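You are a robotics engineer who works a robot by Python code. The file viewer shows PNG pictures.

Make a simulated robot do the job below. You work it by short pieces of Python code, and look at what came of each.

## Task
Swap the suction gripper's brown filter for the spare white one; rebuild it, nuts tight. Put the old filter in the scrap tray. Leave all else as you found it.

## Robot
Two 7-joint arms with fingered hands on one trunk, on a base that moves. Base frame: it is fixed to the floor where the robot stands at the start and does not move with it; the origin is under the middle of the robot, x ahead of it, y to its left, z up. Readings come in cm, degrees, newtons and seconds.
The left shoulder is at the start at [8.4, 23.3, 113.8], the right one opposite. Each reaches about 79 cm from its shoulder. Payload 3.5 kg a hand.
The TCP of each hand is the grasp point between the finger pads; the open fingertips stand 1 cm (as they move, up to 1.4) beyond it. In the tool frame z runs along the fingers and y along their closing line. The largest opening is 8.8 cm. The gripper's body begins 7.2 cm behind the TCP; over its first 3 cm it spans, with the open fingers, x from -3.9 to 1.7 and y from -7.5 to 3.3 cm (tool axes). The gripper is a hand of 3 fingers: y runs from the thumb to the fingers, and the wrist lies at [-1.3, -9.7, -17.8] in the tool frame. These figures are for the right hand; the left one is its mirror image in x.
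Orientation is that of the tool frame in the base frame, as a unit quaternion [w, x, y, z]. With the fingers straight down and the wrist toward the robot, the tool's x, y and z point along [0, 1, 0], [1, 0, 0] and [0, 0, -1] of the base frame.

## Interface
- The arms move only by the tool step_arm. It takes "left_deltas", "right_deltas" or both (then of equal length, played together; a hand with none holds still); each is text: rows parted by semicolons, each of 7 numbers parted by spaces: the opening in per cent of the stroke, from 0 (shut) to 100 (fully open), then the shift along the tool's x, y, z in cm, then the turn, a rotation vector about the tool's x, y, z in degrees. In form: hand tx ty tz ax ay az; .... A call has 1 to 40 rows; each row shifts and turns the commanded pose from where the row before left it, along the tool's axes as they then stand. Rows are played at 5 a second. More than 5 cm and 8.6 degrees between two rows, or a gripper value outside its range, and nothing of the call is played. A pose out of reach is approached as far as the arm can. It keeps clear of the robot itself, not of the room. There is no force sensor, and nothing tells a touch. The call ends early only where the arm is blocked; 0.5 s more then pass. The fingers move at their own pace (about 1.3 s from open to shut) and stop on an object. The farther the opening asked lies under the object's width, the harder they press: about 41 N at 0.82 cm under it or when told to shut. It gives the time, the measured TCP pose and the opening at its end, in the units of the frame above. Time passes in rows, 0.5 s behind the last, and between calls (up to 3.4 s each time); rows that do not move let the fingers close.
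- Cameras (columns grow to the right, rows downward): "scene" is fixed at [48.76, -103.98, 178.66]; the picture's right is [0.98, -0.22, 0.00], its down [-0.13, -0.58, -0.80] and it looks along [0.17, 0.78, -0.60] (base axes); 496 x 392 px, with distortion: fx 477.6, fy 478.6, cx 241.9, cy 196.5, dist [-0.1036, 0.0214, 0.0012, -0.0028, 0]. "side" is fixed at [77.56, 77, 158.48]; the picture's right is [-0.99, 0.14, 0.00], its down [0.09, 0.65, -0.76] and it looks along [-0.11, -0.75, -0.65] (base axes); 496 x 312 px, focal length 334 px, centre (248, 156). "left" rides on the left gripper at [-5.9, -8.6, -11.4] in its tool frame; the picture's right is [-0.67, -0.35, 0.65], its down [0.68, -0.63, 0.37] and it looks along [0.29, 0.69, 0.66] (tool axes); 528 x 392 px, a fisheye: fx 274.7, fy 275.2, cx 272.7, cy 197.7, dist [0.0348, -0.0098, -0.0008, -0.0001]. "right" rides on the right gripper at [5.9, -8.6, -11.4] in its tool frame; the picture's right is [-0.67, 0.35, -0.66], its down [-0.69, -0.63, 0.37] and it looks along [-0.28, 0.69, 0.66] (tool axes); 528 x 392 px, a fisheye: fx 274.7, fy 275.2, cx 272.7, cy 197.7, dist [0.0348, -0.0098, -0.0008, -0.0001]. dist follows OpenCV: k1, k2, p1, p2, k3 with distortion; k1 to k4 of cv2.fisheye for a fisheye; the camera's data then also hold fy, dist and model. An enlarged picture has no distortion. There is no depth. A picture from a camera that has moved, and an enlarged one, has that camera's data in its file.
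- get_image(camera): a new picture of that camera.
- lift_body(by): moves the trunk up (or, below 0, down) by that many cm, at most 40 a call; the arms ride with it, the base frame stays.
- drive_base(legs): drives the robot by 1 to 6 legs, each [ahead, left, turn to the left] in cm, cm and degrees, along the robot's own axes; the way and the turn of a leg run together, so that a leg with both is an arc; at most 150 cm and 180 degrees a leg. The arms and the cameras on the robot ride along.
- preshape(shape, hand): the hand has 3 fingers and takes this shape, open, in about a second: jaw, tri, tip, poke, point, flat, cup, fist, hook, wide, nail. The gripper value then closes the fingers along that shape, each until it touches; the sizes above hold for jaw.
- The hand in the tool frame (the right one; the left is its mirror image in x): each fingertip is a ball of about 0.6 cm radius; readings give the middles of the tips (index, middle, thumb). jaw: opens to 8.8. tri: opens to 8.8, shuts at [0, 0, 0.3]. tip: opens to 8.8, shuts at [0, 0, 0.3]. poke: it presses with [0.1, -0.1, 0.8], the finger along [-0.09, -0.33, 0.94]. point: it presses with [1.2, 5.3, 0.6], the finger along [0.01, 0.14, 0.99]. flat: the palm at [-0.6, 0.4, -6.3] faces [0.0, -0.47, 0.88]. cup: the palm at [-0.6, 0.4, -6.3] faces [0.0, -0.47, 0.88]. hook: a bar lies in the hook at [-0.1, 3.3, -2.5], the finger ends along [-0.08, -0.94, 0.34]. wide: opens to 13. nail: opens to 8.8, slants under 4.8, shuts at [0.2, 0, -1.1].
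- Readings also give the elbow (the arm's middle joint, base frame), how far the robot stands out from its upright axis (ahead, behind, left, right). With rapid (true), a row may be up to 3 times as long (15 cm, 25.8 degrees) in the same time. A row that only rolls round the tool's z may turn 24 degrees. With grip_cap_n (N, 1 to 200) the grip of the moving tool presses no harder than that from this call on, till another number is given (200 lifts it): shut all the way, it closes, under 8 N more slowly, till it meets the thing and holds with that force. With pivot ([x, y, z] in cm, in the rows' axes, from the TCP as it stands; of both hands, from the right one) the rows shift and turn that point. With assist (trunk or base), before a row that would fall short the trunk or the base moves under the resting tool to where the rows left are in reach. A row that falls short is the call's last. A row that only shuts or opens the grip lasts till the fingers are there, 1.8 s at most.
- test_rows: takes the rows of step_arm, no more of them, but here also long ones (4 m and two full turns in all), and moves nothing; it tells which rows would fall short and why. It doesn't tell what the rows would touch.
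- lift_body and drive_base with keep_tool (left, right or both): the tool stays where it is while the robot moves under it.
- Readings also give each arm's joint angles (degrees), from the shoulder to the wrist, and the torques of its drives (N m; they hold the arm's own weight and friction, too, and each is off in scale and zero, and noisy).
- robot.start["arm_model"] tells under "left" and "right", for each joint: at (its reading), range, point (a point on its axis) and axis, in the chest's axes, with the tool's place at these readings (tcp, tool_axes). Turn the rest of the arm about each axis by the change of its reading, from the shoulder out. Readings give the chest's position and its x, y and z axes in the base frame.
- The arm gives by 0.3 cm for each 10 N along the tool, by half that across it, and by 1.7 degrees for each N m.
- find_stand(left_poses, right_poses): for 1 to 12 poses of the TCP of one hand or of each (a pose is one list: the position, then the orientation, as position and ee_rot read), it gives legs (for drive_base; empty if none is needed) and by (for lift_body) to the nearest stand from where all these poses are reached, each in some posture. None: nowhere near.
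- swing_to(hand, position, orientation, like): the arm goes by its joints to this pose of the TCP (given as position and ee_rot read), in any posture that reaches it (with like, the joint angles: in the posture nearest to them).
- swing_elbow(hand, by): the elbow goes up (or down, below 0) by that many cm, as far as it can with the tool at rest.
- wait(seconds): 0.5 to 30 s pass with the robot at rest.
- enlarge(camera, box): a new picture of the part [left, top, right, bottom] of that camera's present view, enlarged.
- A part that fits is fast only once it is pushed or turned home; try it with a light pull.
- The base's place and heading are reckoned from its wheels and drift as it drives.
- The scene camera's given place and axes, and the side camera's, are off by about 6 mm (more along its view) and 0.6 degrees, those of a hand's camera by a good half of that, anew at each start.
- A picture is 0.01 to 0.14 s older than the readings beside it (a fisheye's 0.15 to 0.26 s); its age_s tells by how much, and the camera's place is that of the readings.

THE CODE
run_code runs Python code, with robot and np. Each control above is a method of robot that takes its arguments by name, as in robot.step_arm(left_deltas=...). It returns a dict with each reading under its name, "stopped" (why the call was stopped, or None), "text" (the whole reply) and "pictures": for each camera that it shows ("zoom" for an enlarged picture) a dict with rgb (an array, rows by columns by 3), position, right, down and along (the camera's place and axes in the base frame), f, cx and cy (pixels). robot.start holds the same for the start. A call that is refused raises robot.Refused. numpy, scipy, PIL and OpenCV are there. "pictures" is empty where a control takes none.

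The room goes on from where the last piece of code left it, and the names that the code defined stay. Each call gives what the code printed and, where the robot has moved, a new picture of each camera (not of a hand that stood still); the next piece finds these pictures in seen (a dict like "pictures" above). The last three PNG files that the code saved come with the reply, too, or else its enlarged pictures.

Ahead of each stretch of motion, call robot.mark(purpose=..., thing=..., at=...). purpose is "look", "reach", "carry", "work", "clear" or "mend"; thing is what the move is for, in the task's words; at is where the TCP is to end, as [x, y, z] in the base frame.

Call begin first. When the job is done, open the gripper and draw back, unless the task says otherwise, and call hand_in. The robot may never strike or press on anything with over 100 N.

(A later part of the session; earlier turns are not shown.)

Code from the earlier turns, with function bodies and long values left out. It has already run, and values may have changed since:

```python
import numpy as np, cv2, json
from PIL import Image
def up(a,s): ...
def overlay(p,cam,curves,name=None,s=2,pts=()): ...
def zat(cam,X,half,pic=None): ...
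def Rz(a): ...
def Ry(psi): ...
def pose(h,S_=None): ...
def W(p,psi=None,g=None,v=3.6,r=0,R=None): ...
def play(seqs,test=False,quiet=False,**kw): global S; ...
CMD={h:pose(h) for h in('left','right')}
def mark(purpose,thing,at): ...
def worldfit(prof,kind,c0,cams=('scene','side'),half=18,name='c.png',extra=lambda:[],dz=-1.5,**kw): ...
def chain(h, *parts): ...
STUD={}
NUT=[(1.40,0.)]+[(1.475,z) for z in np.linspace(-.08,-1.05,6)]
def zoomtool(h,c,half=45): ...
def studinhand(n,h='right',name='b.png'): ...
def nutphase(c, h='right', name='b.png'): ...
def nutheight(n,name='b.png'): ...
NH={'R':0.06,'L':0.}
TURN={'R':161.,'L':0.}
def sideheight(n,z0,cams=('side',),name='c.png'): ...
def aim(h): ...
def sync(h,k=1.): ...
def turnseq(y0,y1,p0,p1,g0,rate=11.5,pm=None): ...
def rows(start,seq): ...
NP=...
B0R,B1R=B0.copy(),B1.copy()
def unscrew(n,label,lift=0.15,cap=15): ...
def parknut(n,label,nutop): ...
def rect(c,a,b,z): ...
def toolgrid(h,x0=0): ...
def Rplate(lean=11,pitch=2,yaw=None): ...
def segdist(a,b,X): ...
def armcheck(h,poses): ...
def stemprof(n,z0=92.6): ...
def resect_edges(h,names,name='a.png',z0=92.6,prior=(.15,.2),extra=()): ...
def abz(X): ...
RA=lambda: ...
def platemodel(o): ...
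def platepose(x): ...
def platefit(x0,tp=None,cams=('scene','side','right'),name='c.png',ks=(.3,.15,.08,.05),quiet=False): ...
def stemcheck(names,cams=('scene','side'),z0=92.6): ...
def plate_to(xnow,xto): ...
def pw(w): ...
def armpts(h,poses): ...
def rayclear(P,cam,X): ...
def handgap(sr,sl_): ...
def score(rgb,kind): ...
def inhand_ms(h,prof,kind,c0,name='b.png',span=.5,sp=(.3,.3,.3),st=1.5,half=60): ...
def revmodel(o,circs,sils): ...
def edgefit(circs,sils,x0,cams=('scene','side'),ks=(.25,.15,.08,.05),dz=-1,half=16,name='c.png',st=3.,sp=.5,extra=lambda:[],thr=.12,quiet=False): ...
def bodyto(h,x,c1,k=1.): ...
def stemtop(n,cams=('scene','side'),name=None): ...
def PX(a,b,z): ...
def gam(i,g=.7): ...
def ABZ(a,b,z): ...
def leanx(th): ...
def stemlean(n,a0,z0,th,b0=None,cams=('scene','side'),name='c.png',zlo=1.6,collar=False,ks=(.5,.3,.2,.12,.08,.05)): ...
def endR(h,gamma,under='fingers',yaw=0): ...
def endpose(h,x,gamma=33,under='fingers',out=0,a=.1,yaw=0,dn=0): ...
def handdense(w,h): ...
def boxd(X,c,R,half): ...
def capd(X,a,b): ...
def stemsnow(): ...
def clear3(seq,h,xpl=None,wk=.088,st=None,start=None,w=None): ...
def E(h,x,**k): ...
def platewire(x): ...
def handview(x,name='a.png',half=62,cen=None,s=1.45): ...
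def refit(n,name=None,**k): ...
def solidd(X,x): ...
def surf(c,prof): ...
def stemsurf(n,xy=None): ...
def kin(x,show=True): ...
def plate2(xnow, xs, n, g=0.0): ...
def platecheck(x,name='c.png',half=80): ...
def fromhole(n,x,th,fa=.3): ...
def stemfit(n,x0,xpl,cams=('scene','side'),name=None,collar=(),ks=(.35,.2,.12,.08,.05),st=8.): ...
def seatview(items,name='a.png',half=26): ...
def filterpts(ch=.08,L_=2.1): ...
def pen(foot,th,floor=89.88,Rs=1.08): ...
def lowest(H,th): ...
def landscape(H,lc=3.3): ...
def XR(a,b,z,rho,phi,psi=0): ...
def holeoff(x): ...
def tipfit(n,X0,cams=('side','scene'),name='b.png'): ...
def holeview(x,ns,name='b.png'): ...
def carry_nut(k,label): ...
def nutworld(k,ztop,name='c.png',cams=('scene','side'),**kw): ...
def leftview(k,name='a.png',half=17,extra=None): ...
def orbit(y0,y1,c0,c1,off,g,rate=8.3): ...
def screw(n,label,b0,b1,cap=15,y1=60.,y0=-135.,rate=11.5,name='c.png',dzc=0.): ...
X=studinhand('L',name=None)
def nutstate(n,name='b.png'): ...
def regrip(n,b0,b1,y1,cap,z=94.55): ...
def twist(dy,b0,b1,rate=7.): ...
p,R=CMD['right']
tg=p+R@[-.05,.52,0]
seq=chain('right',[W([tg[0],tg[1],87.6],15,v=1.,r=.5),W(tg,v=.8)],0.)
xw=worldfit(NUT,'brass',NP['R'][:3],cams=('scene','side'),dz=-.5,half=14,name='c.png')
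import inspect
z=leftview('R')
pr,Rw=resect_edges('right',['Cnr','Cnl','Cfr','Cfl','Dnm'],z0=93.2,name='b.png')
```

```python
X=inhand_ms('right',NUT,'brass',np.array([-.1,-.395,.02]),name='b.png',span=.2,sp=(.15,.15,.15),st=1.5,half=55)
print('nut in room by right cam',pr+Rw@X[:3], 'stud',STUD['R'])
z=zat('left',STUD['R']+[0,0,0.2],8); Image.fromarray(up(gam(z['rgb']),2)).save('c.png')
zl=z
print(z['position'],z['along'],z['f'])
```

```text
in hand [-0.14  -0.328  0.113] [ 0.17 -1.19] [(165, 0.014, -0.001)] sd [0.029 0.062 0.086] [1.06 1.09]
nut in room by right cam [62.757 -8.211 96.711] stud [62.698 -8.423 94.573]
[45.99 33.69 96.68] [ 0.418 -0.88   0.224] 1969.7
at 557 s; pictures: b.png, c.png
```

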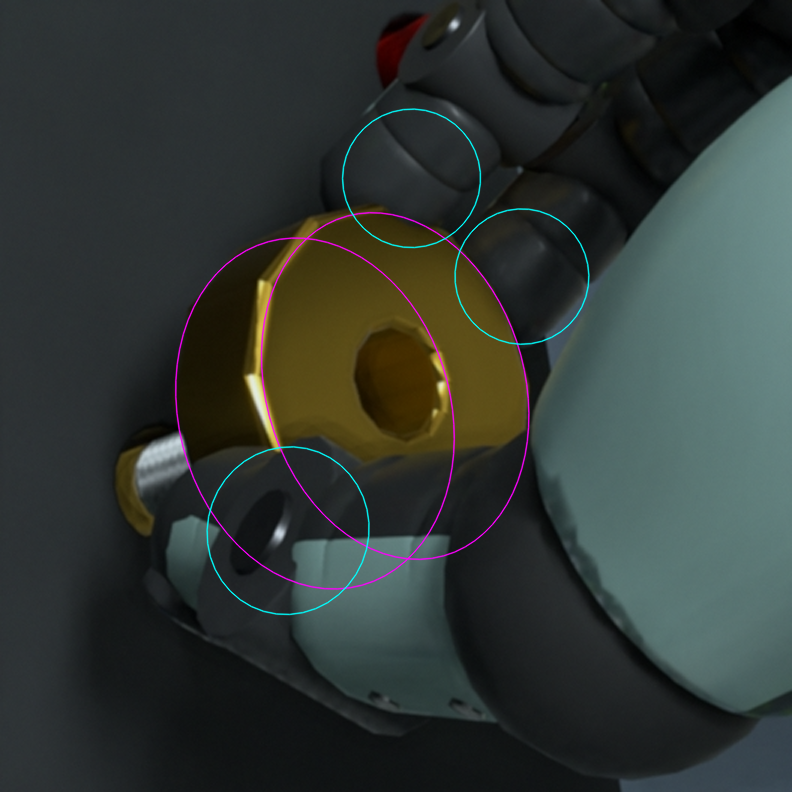

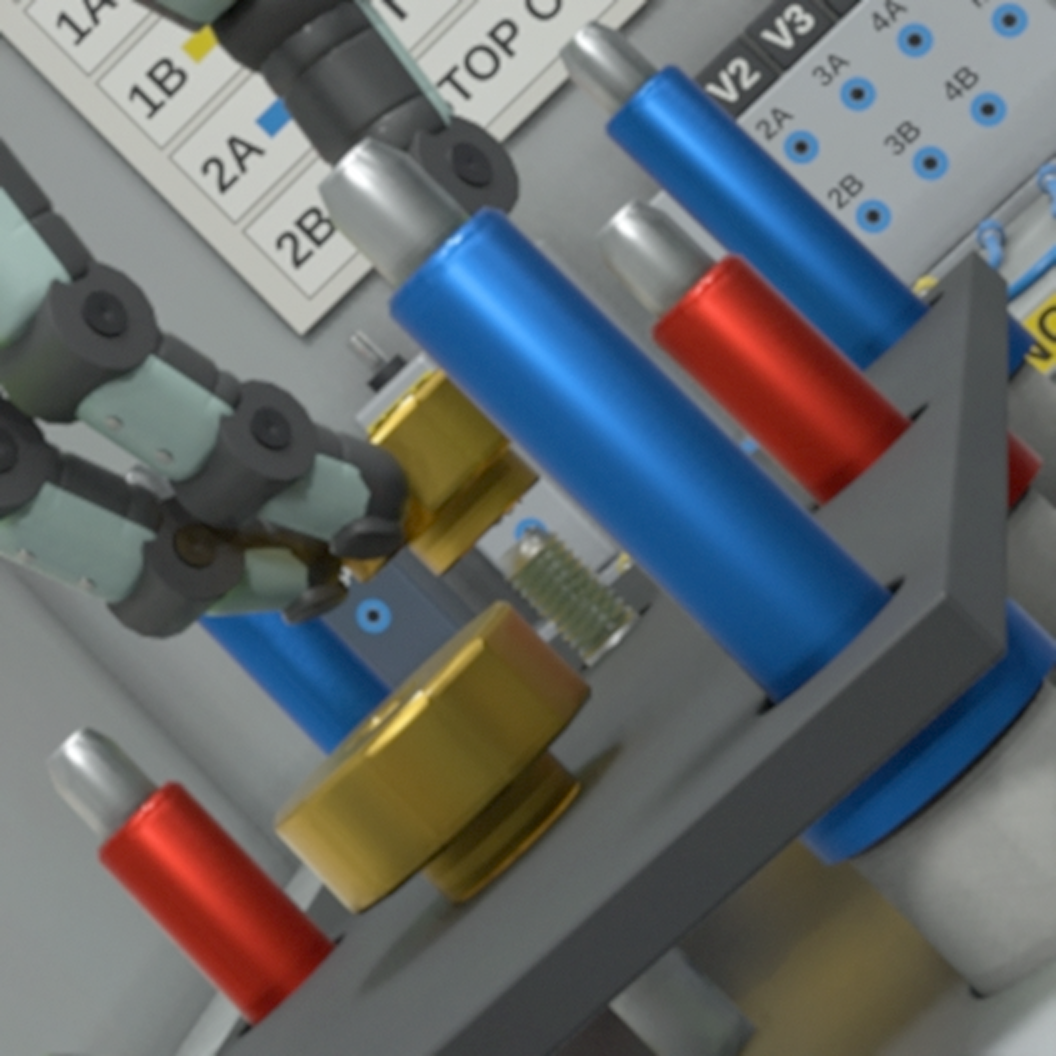

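```python
p=CMD['right'][0]; tg=p+[-.10,-.20,-.40]
mark('carry','right nut onto its stud',tg-[0,0,1.2])
play({'right':[(p+(tg-p)*np.array([.7,.7,.4]),Ry(60),0.),(tg,Ry(60),0.)]})
pr,Rw=resect_edges('right',['Cnr','Cnl','Cfr','Cfl','Dnm'],z0=93.2,name=None)
print('nut in room by right cam',pr+Rw@X[:3]-STUD['R'])
z=zat('left',STUD['R']+[0,0,0.2],8); Image.fromarray(up(gam(z['rgb']),2)).save('c.png')
```

```text
right t 557.8 p [62.5  -8.26 96.14] yaw 60.1 err [-0.025  0.004 -0.043] [-0.08  0.14  0.09] w 2.28 tips [[0.45, 1.5, 0.31], [-0.86, 1.53, 0.32], [0.13, -1.97, 0.18]] 
   q [117.3, 64.7, -105.1, 121.2, -109.7, 38.9, -151.8] tau [10.77, 3.92, 4.6, -1.53, 0.08, -0.24, 0.14] chest z 111.96 stopped None
[('Cnr', 201, 408), ('Cnl', 146, 311), ('Cfr', 249, 366), ('Cfl', 177, 244), ('Dnm', 122, 280)] sd [0.013 0.007 0.03 ]
real [62.741 -8.093 96.659] real-cmd [0.216 0.171 0.476] [0.02 0.13 0.14]
nut in room by right cam [ 0.001 -0.023  1.973]
at 558 s; pictures: scene, right, side, c.png
```

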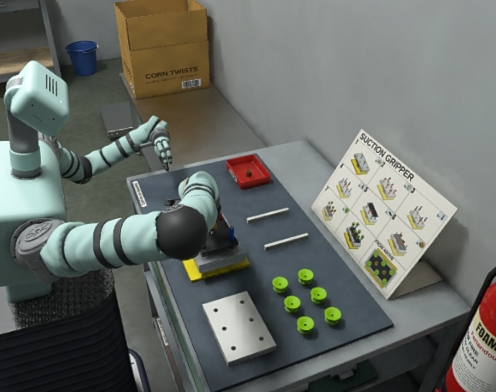

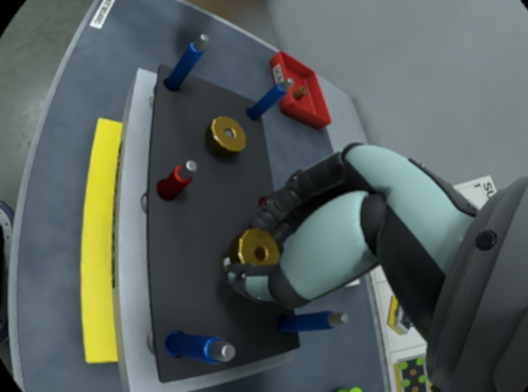

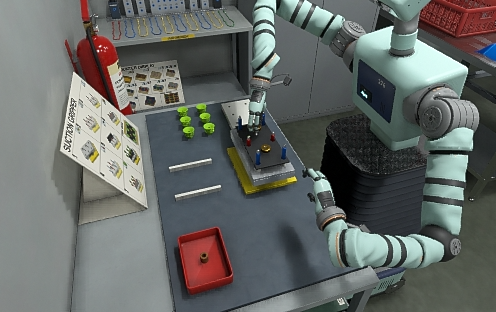

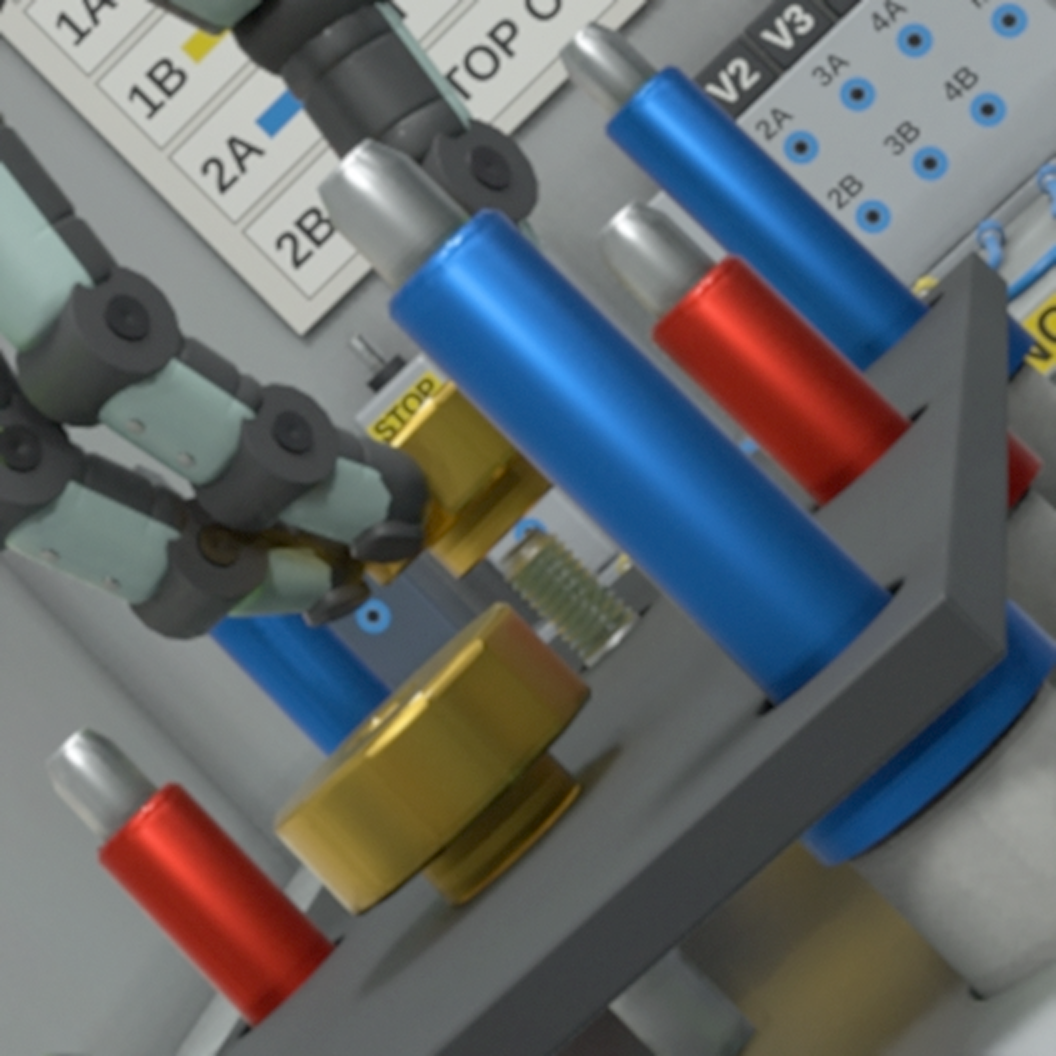

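```python
p=CMD['right'][0]; tg=p+[-.03,-.02,-.75]
play({'right':[(p+(tg-p)*f,Ry(60),0.) for f in (.35,.72,1)]})
pr,Rw=resect_edges('right',['Cnr','Cnl','Cfr','Cfl','Dnm'],z0=93.2,name=None)
X2=inhand_ms('right',NUT,'brass',X[:3],name='b.png',span=.1,sp=(.1,.1,.1),st=1.5,half=55)
print('nut in room by right cam',pr+Rw@X2[:3]-STUD['R'])
z=zat('left',STUD['R']+[0,0,0.2],8); Image.fromarray(up(gam(z['rgb']),2)).save('c.png')
```

```text
right t 558.9 p [62.44 -8.33 95.4 ] yaw 60.1 err [-0.055 -0.046 -0.033] [-0.08  0.14  0.09] w 2.15 tips [[0.45, 1.5, 0.31], [-0.78, 1.69, 0.31], [-0.03, -1.92, 0.2]] 
   q [116.4, 64.4, -105.2, 121.2, -111.5, 38.4, -150.5] tau [10.2, 3.28, 4.36, -1.51, -0.01, 0.11, 0.13] chest z 111.96 stopped None
[('Cnr', 222, 434), ('Cnl', 150, 320), ('Cfr', 275, 382), ('Cfl', 193, 247), ('Dnm', 127, 301)] sd [0.012 0.007 0.028]
real [62.634 -8.158 95.79 ] real-cmd [0.139 0.126 0.358] [-0.03  0.15  0.15]
in hand [-0.233 -0.216  0.143] [-0.34 -1.03] [(177, 0.014, -0.001)] sd [0.024 0.048 0.067] [0.98 1.04]
nut in room by right cam [ 0.031 -0.038  1.074]
at 559 s; pictures: scene, right, side, b.png, c.png
```

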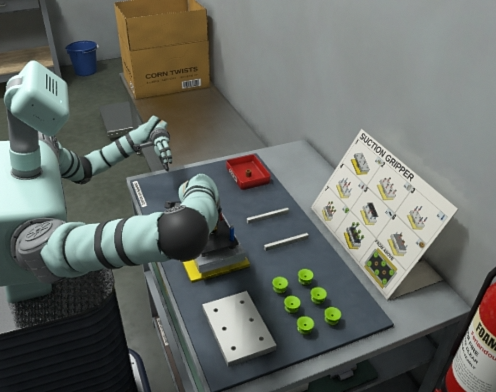

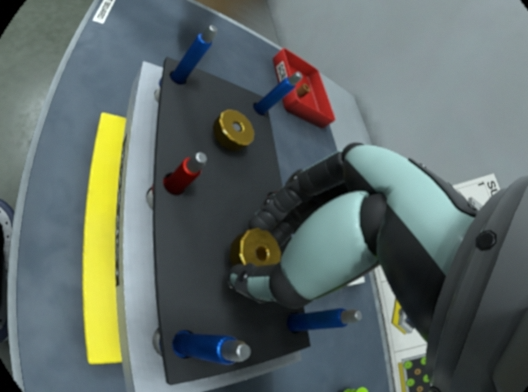

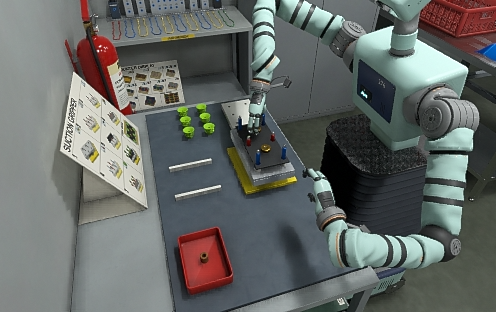

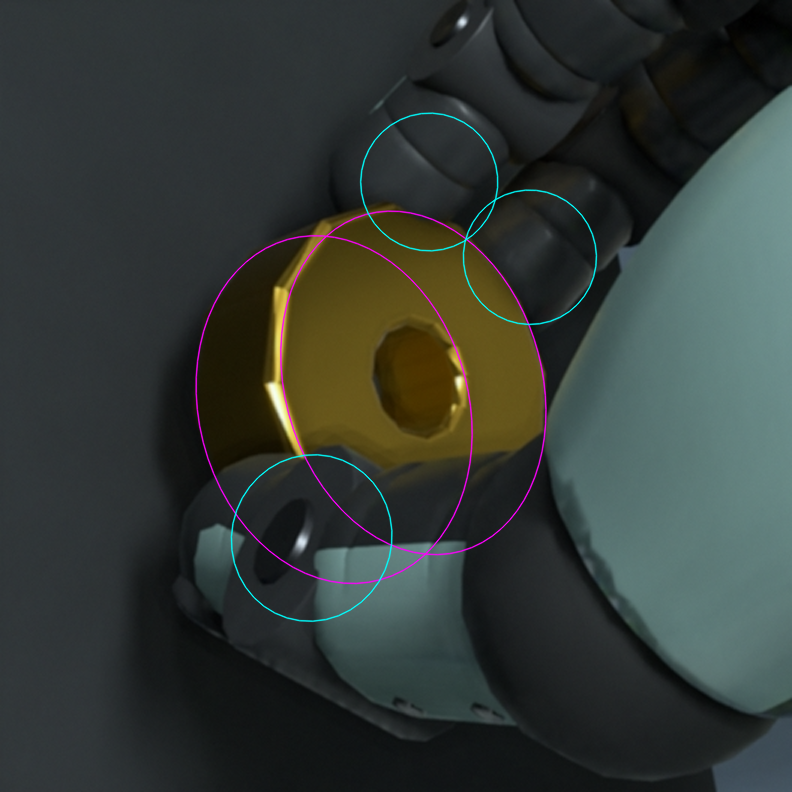

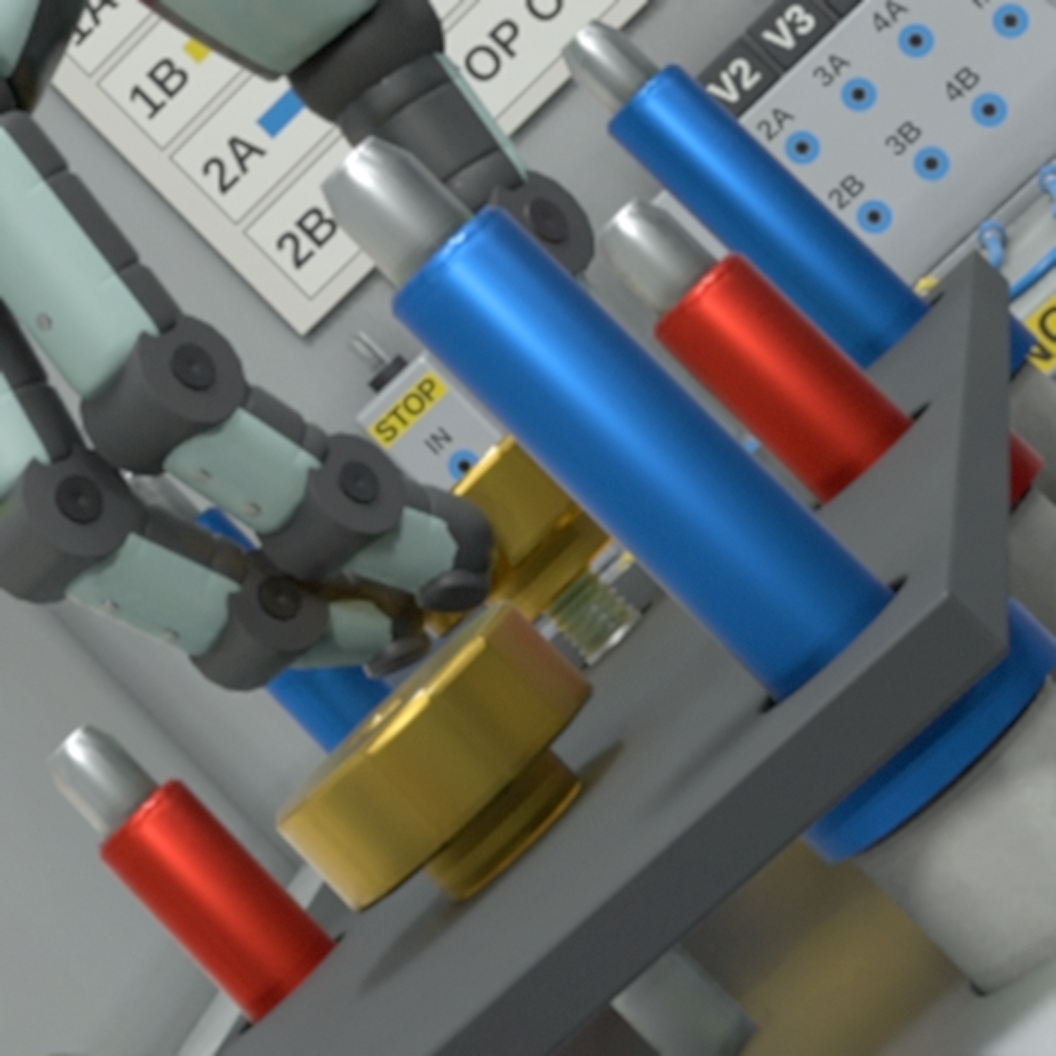

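```python
p=CMD['right'][0]; tg=p+[.08,.03,-.55]
play({'right':[(p+(tg-p)*f,Ry(60),0.) for f in (.4,.75,1)]})
pr,Rw=resect_edges('right',['Cnr','Cnl','Cfr','Cfl','Dnm'],z0=93.2,name=None)
X2=inhand_ms('right',NUT,'brass',X2[:3],name='b.png',span=.1,sp=(.1,.1,.1),st=1.5,half=55)
print('nut in room by right cam',pr+Rw@X2[:3]-STUD['R'], CMD['right'][0])
z=zat('left',STUD['R']+[0,0,0.2],8); Image.fromarray(up(gam(z['rgb']),2)).save('c.png')
```

```text
right t 559.7 p [62.55 -8.15 95.1 ] yaw 60.3 err [-0.025  0.104  0.217] [0.17 0.19 0.34] w 2.14 tips [[0.62, 1.43, 0.35], [-0.78, 1.69, 0.31], [-0.03, -1.92, 0.2]] 
   q [115.8, 64.0, -105.3, 121.0, -112.3, 38.1, -149.9] tau [8.6, 1.38, 2.38, -0.31, 0.39, 0.64, 0.06] chest z 111.94 stopped None
[('Cnr', 238, 458), ('Cnl', 189, 323), ('Cfr', 282, 365), ('Cfl', 190, 247), ('Dnm', 141, 304)] sd [0.012 0.007 0.029]
real [62.683 -8.093 95.436] real-cmd [0.108 0.161 0.553] [0.22 0.22 0.25]
in hand [-0.211 -0.181  0.132] [-0.55  0.12] [(172, 0.014, 0.001)] sd [0.024 0.048 0.066] [1.   1.03]
nut in room by right cam [0.077 0.07  0.73 ] [62.575 -8.254 94.883]
at 560 s; pictures: scene, right, side, b.png, c.png
```

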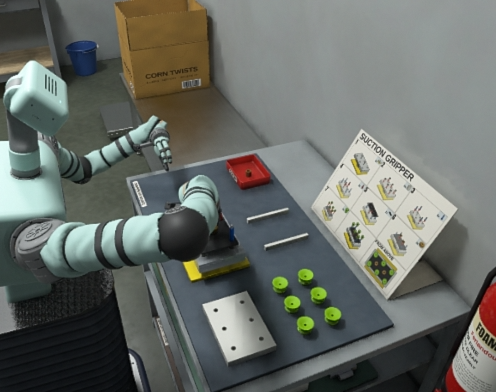

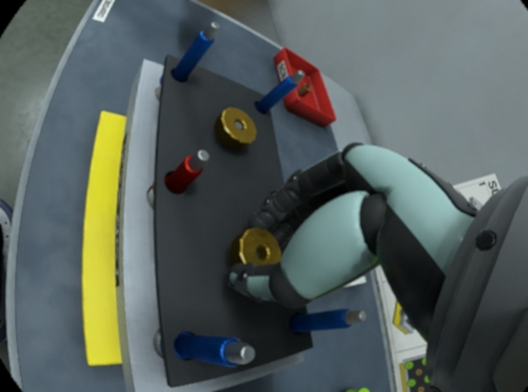

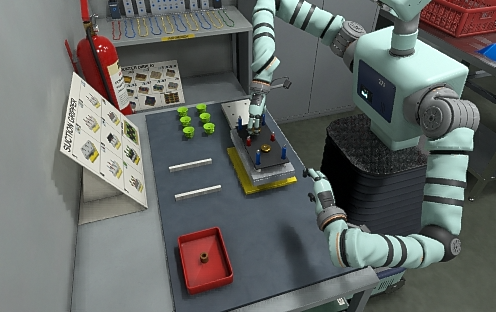

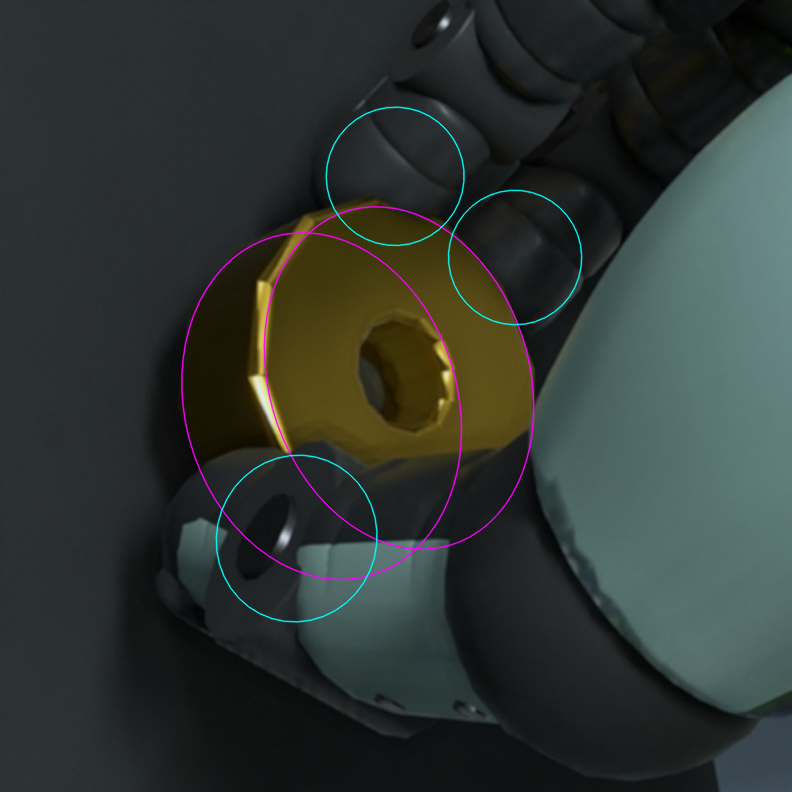

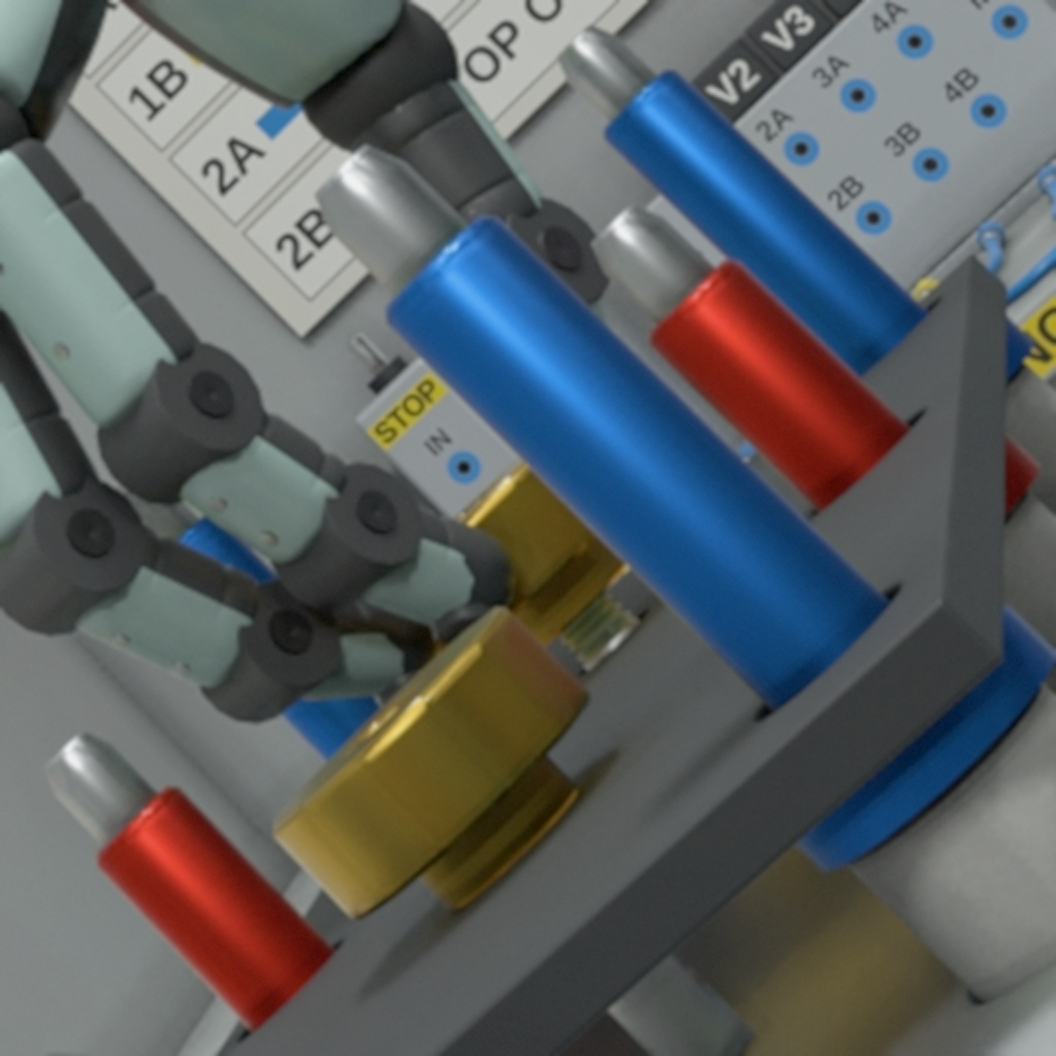

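```python
off=np.array([-.22,-.16,0]); p=CMD['right'][0]; c0=p+Ry(60)@off; c1=np.array([*STUD['R'][:2],p[2]-0.02])-B0R
seq=orbit(60,-135,c0,c1,off,0.)
print(c0,c1,len(seq)); t=play({'right':seq},test=True)['text']; assert t.startswith('every')
mark('work','screw on the right nut',seq[-1][0])
play({'right':seq})
print(sideheight('R',.48,cams=('side','scene'),name='b.png'), aim('right')-CMD['right'][0])
z=zat('left',STUD['R']+[0,0,0.2],8); Image.fromarray(up(gam(z['rgb']),1.5)).save('c.png')
```

```text
[62.685 -8.502 94.883] [62.798 -8.353 94.863] 26
26 rows: every row is in reach
right fingertips at the last pose, as now bent (base frame): [[62.2, -10.1, 94.6], [60.9, -9.2, 94.6], [64.1, -7.3, 94.7]]
right t 565.2 p [62.88 -8.6  94.98] yaw -134.6 err [0.04  0.022 0.117] [-0.41 -0.08  0.44] w 1.96 tips [[0.65, 1.51, 0.32], [-0.9, 1.59, 0.31], [0.14, -1.88, 0.28]] 
   q [110.0, 29.6, -95.1, 72.8, -110.0, 140.3, -27.9] tau [12.02, 4.31, 4.35, -0.58, 1.09, 0.58, 0.03] chest z 112.13 stopped None
0.423 [-0.16   0.017  0.041]
at 565 s; pictures: scene, right, side, b.png, c.png
```

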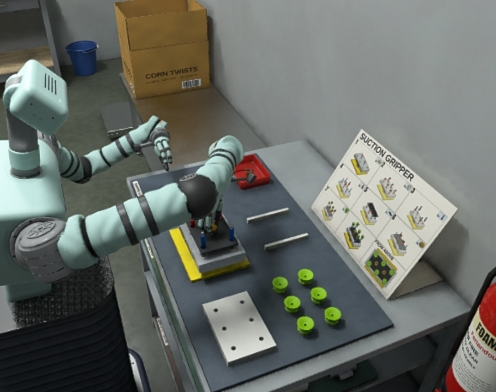

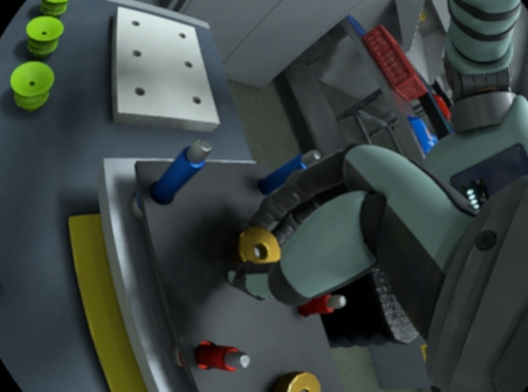

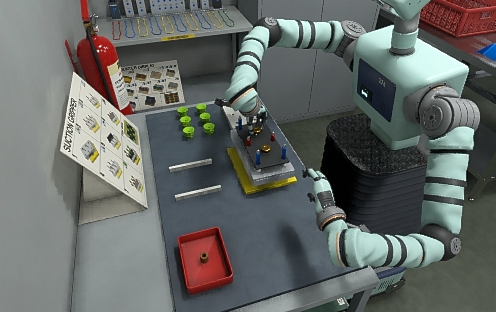

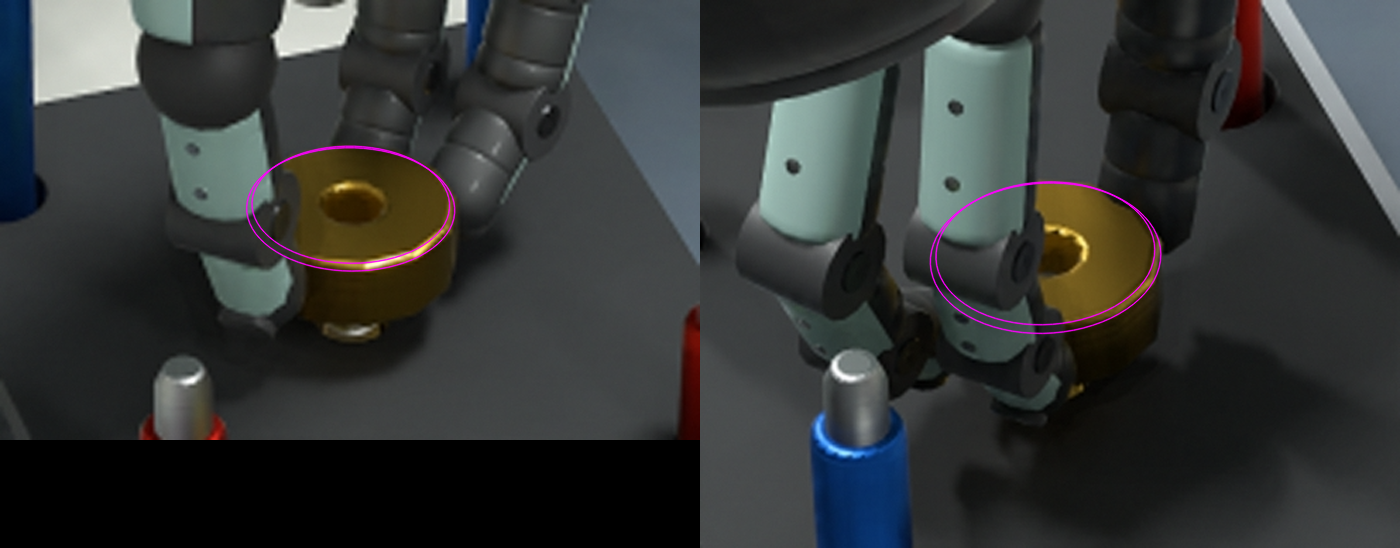

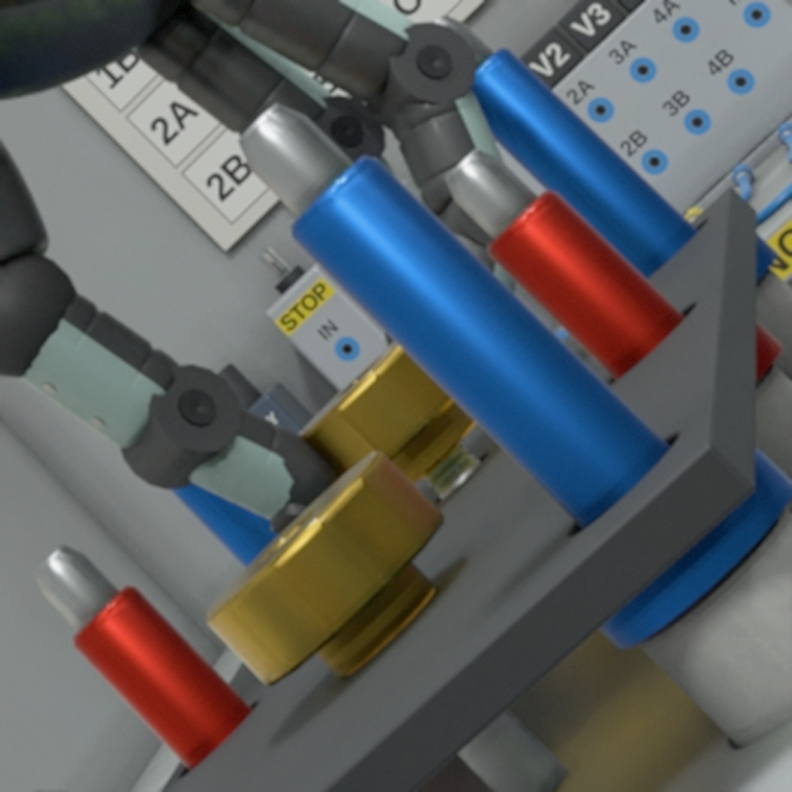

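```python
NH['R']=0.425; TURN['R']=195.
for i in range(3):
    ok=screw('R','the right nut',B0R,B1R,dzc=.05)
    if not ok: print('check'); break
```

```text
t 575.7 turned 390.0 rise 0.358 expected 0.357 yaw -135.4 aim [-0.02 -0.02 -0.09] [-0.08 -0.09 -0.05] 
    [10.96, 4.43, 4.62, -2.14, 0.01, -0.26, 0.07] [13.29, 4.04, 5.38, -1.22, 1.31, 0.71, 0.04] [[0.58, 1.74, 0.32], [-0.98, 1.6, 0.27], [0.13, -1.84, 0.24]] [[0.58, 1.74, 0.32], [-0.98, 1.6, 0.27], [0.13, -1.84, 0.24]] None
t 586.0 turned 585.0 rise 0.29 expected 0.29 yaw -135.4 aim [-0.05  0.05 -0.05] [ 0.02  0.09 -0.05] 
    [10.54, 4.34, 4.39, -1.21, -0.09, -0.13, 0.14] [14.17, 4.3, 5.83, -1.24, 1.25, 0.5, 0.04] [[0.47, 1.62, 0.43], [-1.0, 1.65, 0.28], [0.02, -1.99, 0.13]] [[0.6, 1.65, 0.41], [-1.0, 1.65, 0.28], [0.02, -1.78, 0.24]] None
t 596.2 turned 780.0 rise 0.225 expected 0.222 yaw -135.2 aim [-0.05 -0.01  0.05] [-0.05  0.08  0.04] 
    [10.5, 3.98, 4.53, -1.32, -0.19, -0.33, 0.14] [14.09, 5.17, 5.43, -1.87, 0.88, 0.42, 0.05] [[0.48, 1.65, 0.3], [-0.87, 1.62, 0.33], [0.0, -1.99, 0.19]] [[0.67, 1.59, 0.34], [-0.87, 1.62, 0.33], [0.01, -1.79, 0.22]] None
at 596 s; pictures: scene, side, c.png
```

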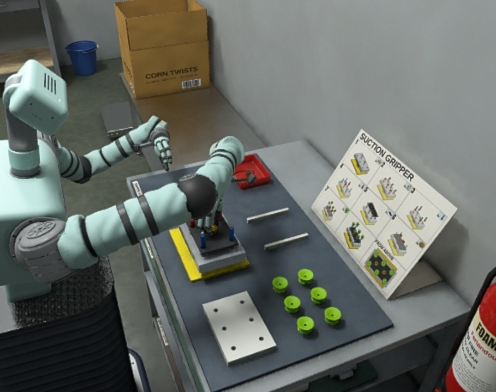

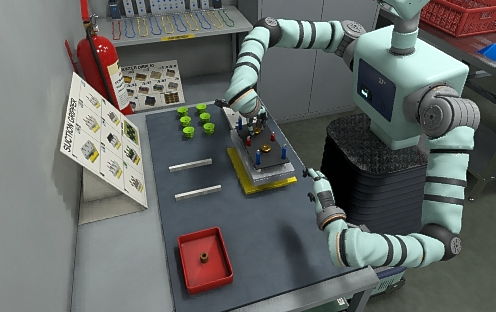

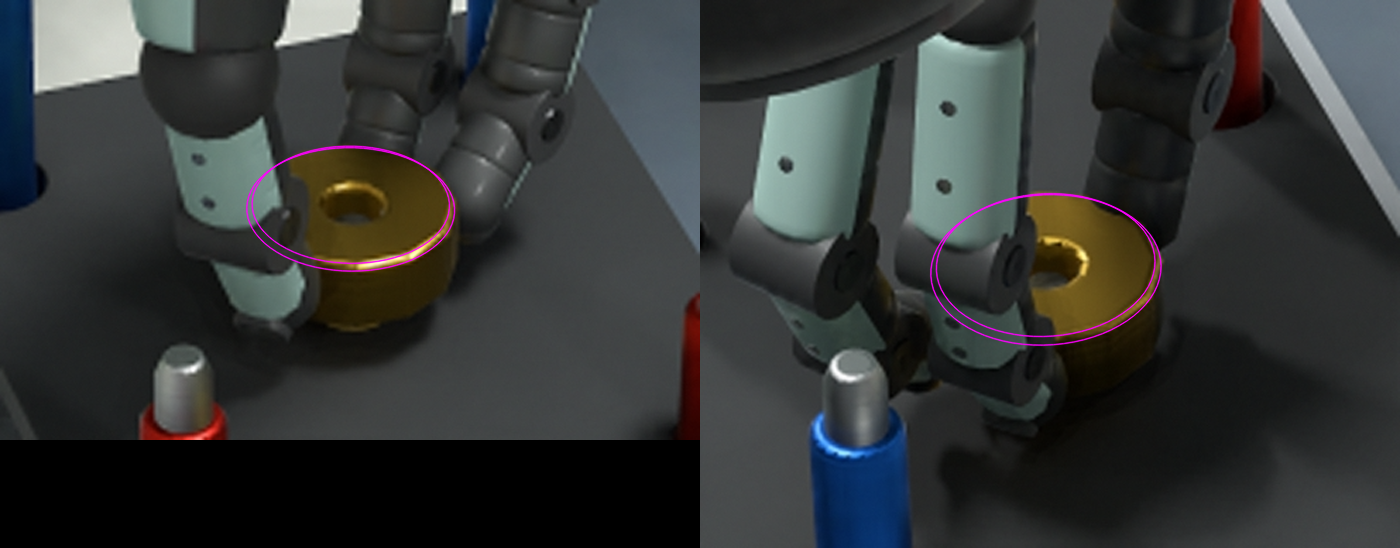

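```python
for i in range(3):
    ok=screw('R','the right nut',B0R,B1R,dzc=.05)
    if not ok: print('check'); break
x=nutstate('R')
```

```text
t 606.6 turned 975.0 rise 0.155 expected 0.154 yaw -135.2 aim [ 0.05  0.   -0.02] [-0.03  0.04 -0.06] 
    [10.24, 3.37, 4.32, -1.0, -0.07, -0.07, 0.14] [13.74, 6.37, 4.01, -3.2, -0.24, -0.21, 0.11] [[0.5, 1.64, 0.36], [-0.9, 1.58, 0.39], [-0.01, -1.97, 0.17]] [[0.52, 1.85, 0.38], [-0.91, 1.51, 0.22], [0.22, -1.82, 0.29]] None
t 616.9 turned 1170.0 rise 0.091 expected 0.086 yaw -135.6 aim [ 0.11 -0.04 -0.05] [ 0.09 -0.03 -0.08] 
    [10.66, 4.41, 4.51, -1.47, -0.2, -0.33, 0.15] [14.02, 5.73, 4.89, -2.89, 0.14, -0.47, 0.02] [[0.44, 1.76, 0.29], [-0.91, 1.51, 0.22], [0.16, -2.03, 0.2]] [[0.44, 1.76, 0.29], [-1.05, 1.56, 0.27], [0.03, -1.81, 0.17]] None
t 627.0 turned 1365.0 rise 0.024 expected 0.019 yaw -135.5 aim [-0.01 -0.01  0.06] [-0.03  0.02  0.02] 
    [10.63, 3.68, 4.63, -1.21, -0.11, -0.62, 0.18] [13.57, 7.72, 4.47, -2.98, -0.22, -0.34, 0.12] [[0.44, 1.76, 0.29], [-0.92, 1.73, 0.32], [0.03, -1.93, 0.23]] [[0.64, 1.76, 0.38], [-0.93, 1.56, 0.41], [-0.06, -1.82, 0.13]] None
t 627.0 cmd yaw -135.0 real -135.5 phase in hand 7.7 room 6.8 centre [ 0.29 -0.16] tau [13.57, 7.72, 4.47, -2.98, -0.22, -0.34, 0.12] [[0.64, 1.76, 0.38], [-0.93, 1.56, 0.41], [-0.06, -1.82, 0.13]] None
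at 627 s; pictures: scene, side, c.png, b.png
```

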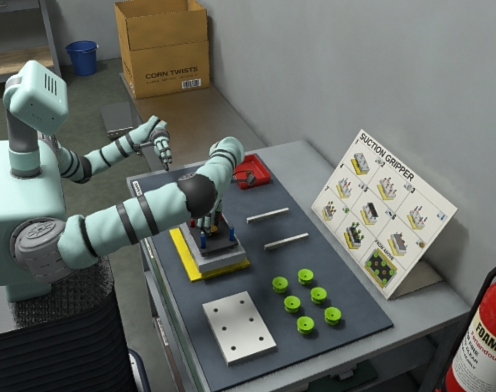

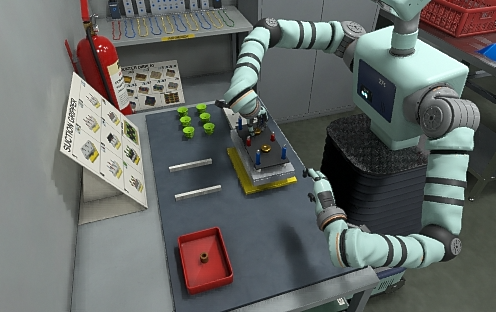

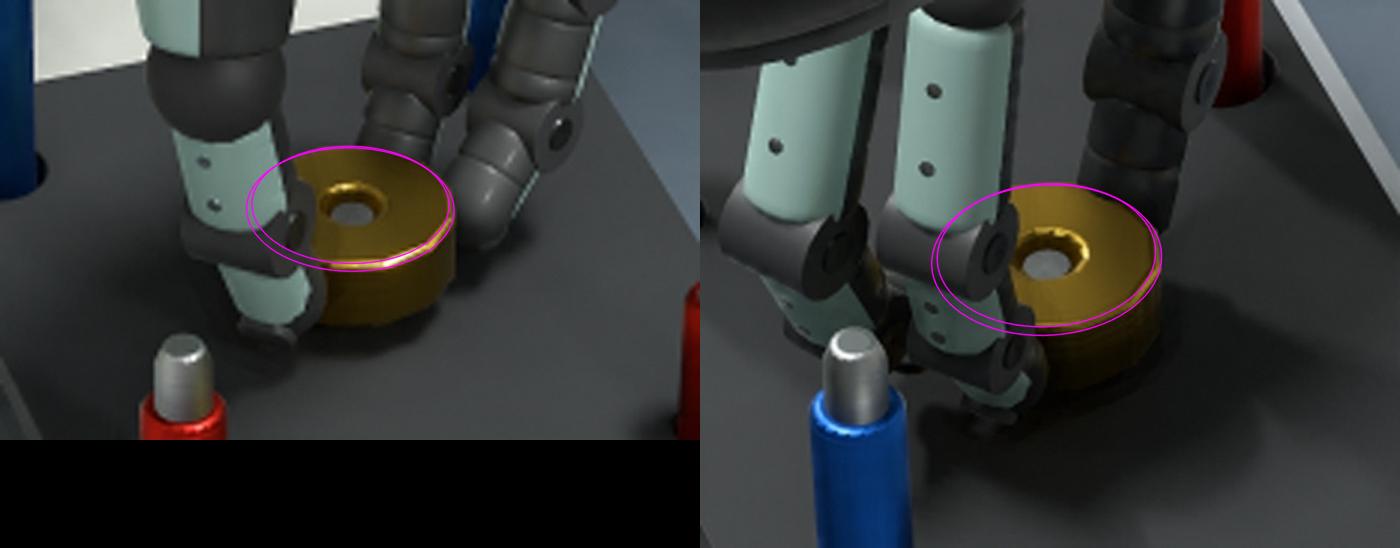

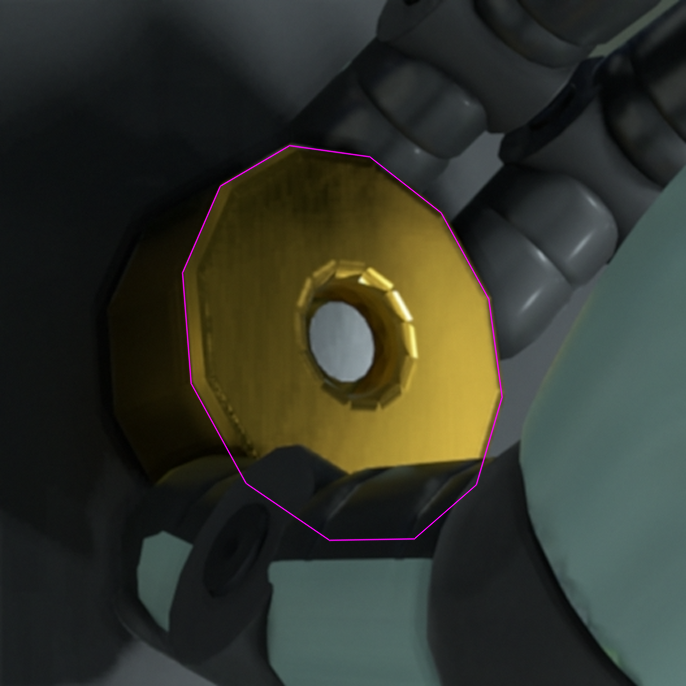

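```python
mark('work','tighten the right nut',[*STUD['R'][:2],94.58])
regrip('R',B0R,B1R,40.,41,z=94.58)
x=nutstate('R',name='a.png')
twist(-115,B0R,B1R,rate=9.)
x=nutstate('R')
print(sideheight('R',0.,cams=('side','scene'),name='c.png'))
```

```text
t 632.8 cmd yaw 40.0 real 39.6 phase in hand 1.7 room 7.9 centre [ 0.2  -0.37] tau [10.37, 3.59, 4.57, -0.93, -0.17, -0.22, 0.17] [[0.48, 1.54, 0.41], [-0.84, 1.54, 0.27], [-0.06, -1.88, 0.2]] None
t 636.0 cmd yaw -75.0 real -75.1 phase in hand 9.2 room 5.7 centre [ 0.44 -0.18] tau [13.46, 7.41, 4.17, -6.16, -2.06, -1.48, 0.35] [[0.5, 1.72, 0.41], [-1.07, 1.23, 0.22], [0.19, -1.73, 0.17]] None
-0.024
at 636 s; pictures: scene, right, side, a.png, b.png, c.png
```

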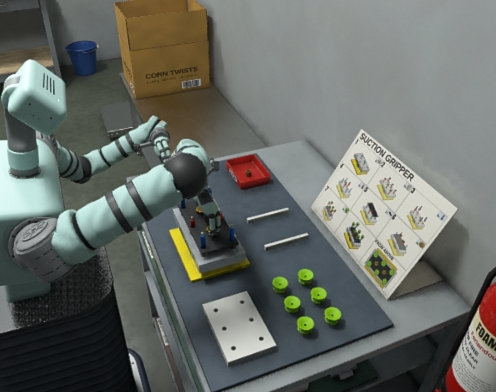

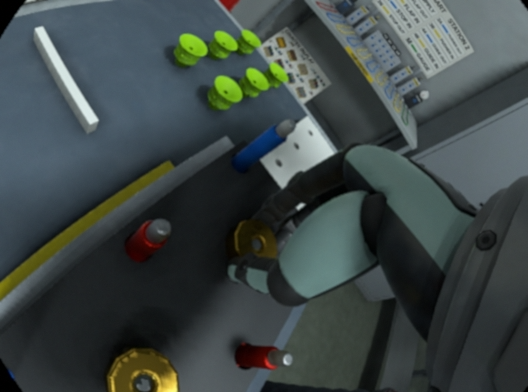

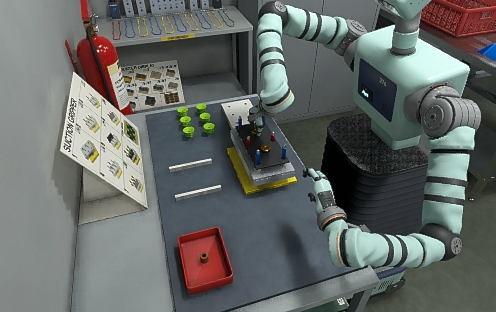

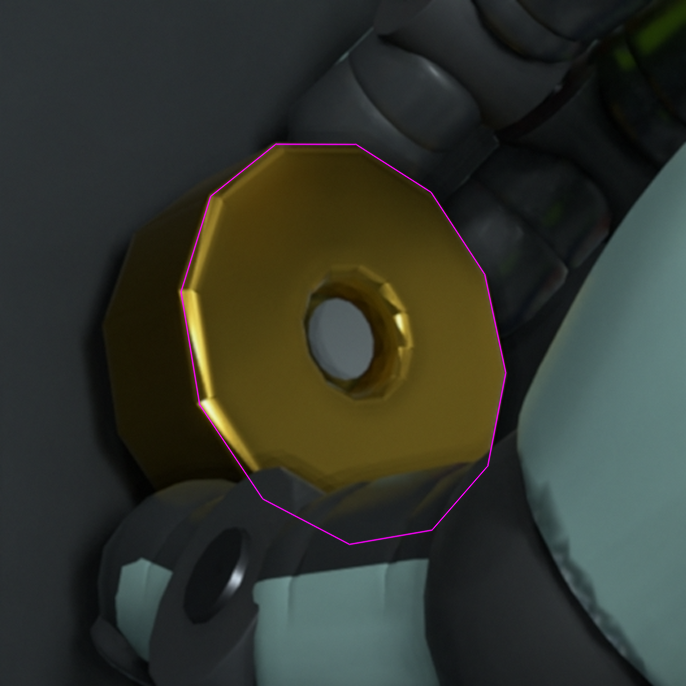

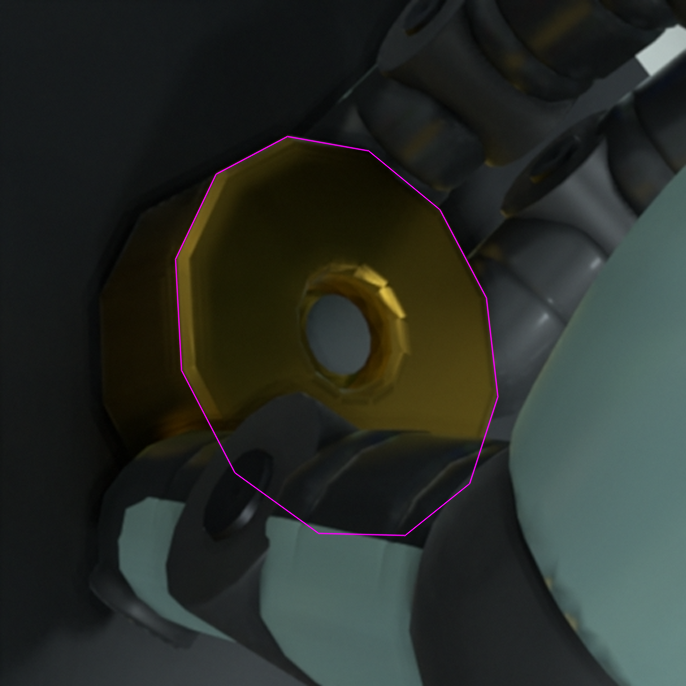

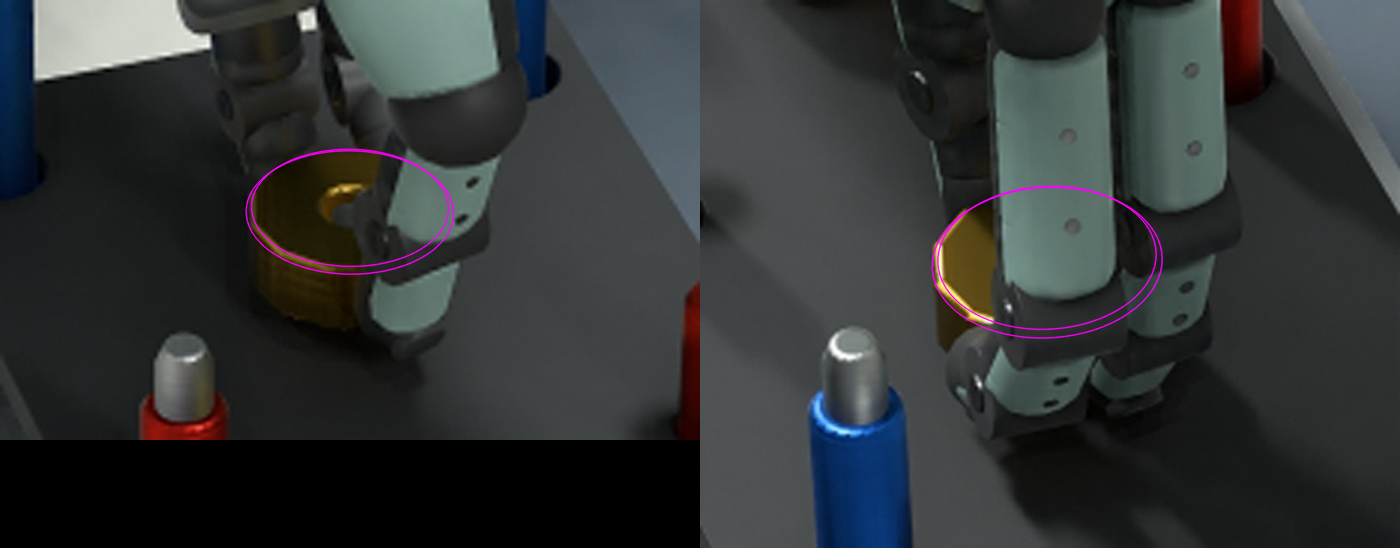

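```python
print(aim('right')-CMD['right'][0], pose('right')[0]-CMD['right'][0])
p=CMD['right'][0]; ya=-75.; dy=-20.
sh=Ry(ya)@np.array([.12,.04,0])
play({'right':[(p+sh*f-(B1R-B0R)*dy*f/195,Ry(ya+dy*f),0.) for f in (.25,.55,.85,1.)]},quiet=True)
x=nutstate('R')
print(sideheight('R',0.,cams=('side','scene'),name='c.png'))
```

```text
[ 0.029 -0.018  0.027] [-0.125 -0.104 -0.07 ]
t 637.3 cmd yaw -95.0 real -95.3 phase in hand 16.3 room 8.4 centre [ 0.21 -0.29] tau [14.0, 10.18, 4.0, -5.55, -1.88, -0.88, 0.34] [[0.63, 1.43, 0.45], [-0.66, 1.52, 0.34], [-0.58, -1.63, 0.06]] None
-0.056
at 637 s; pictures: scene, right, side, b.png, c.png
```

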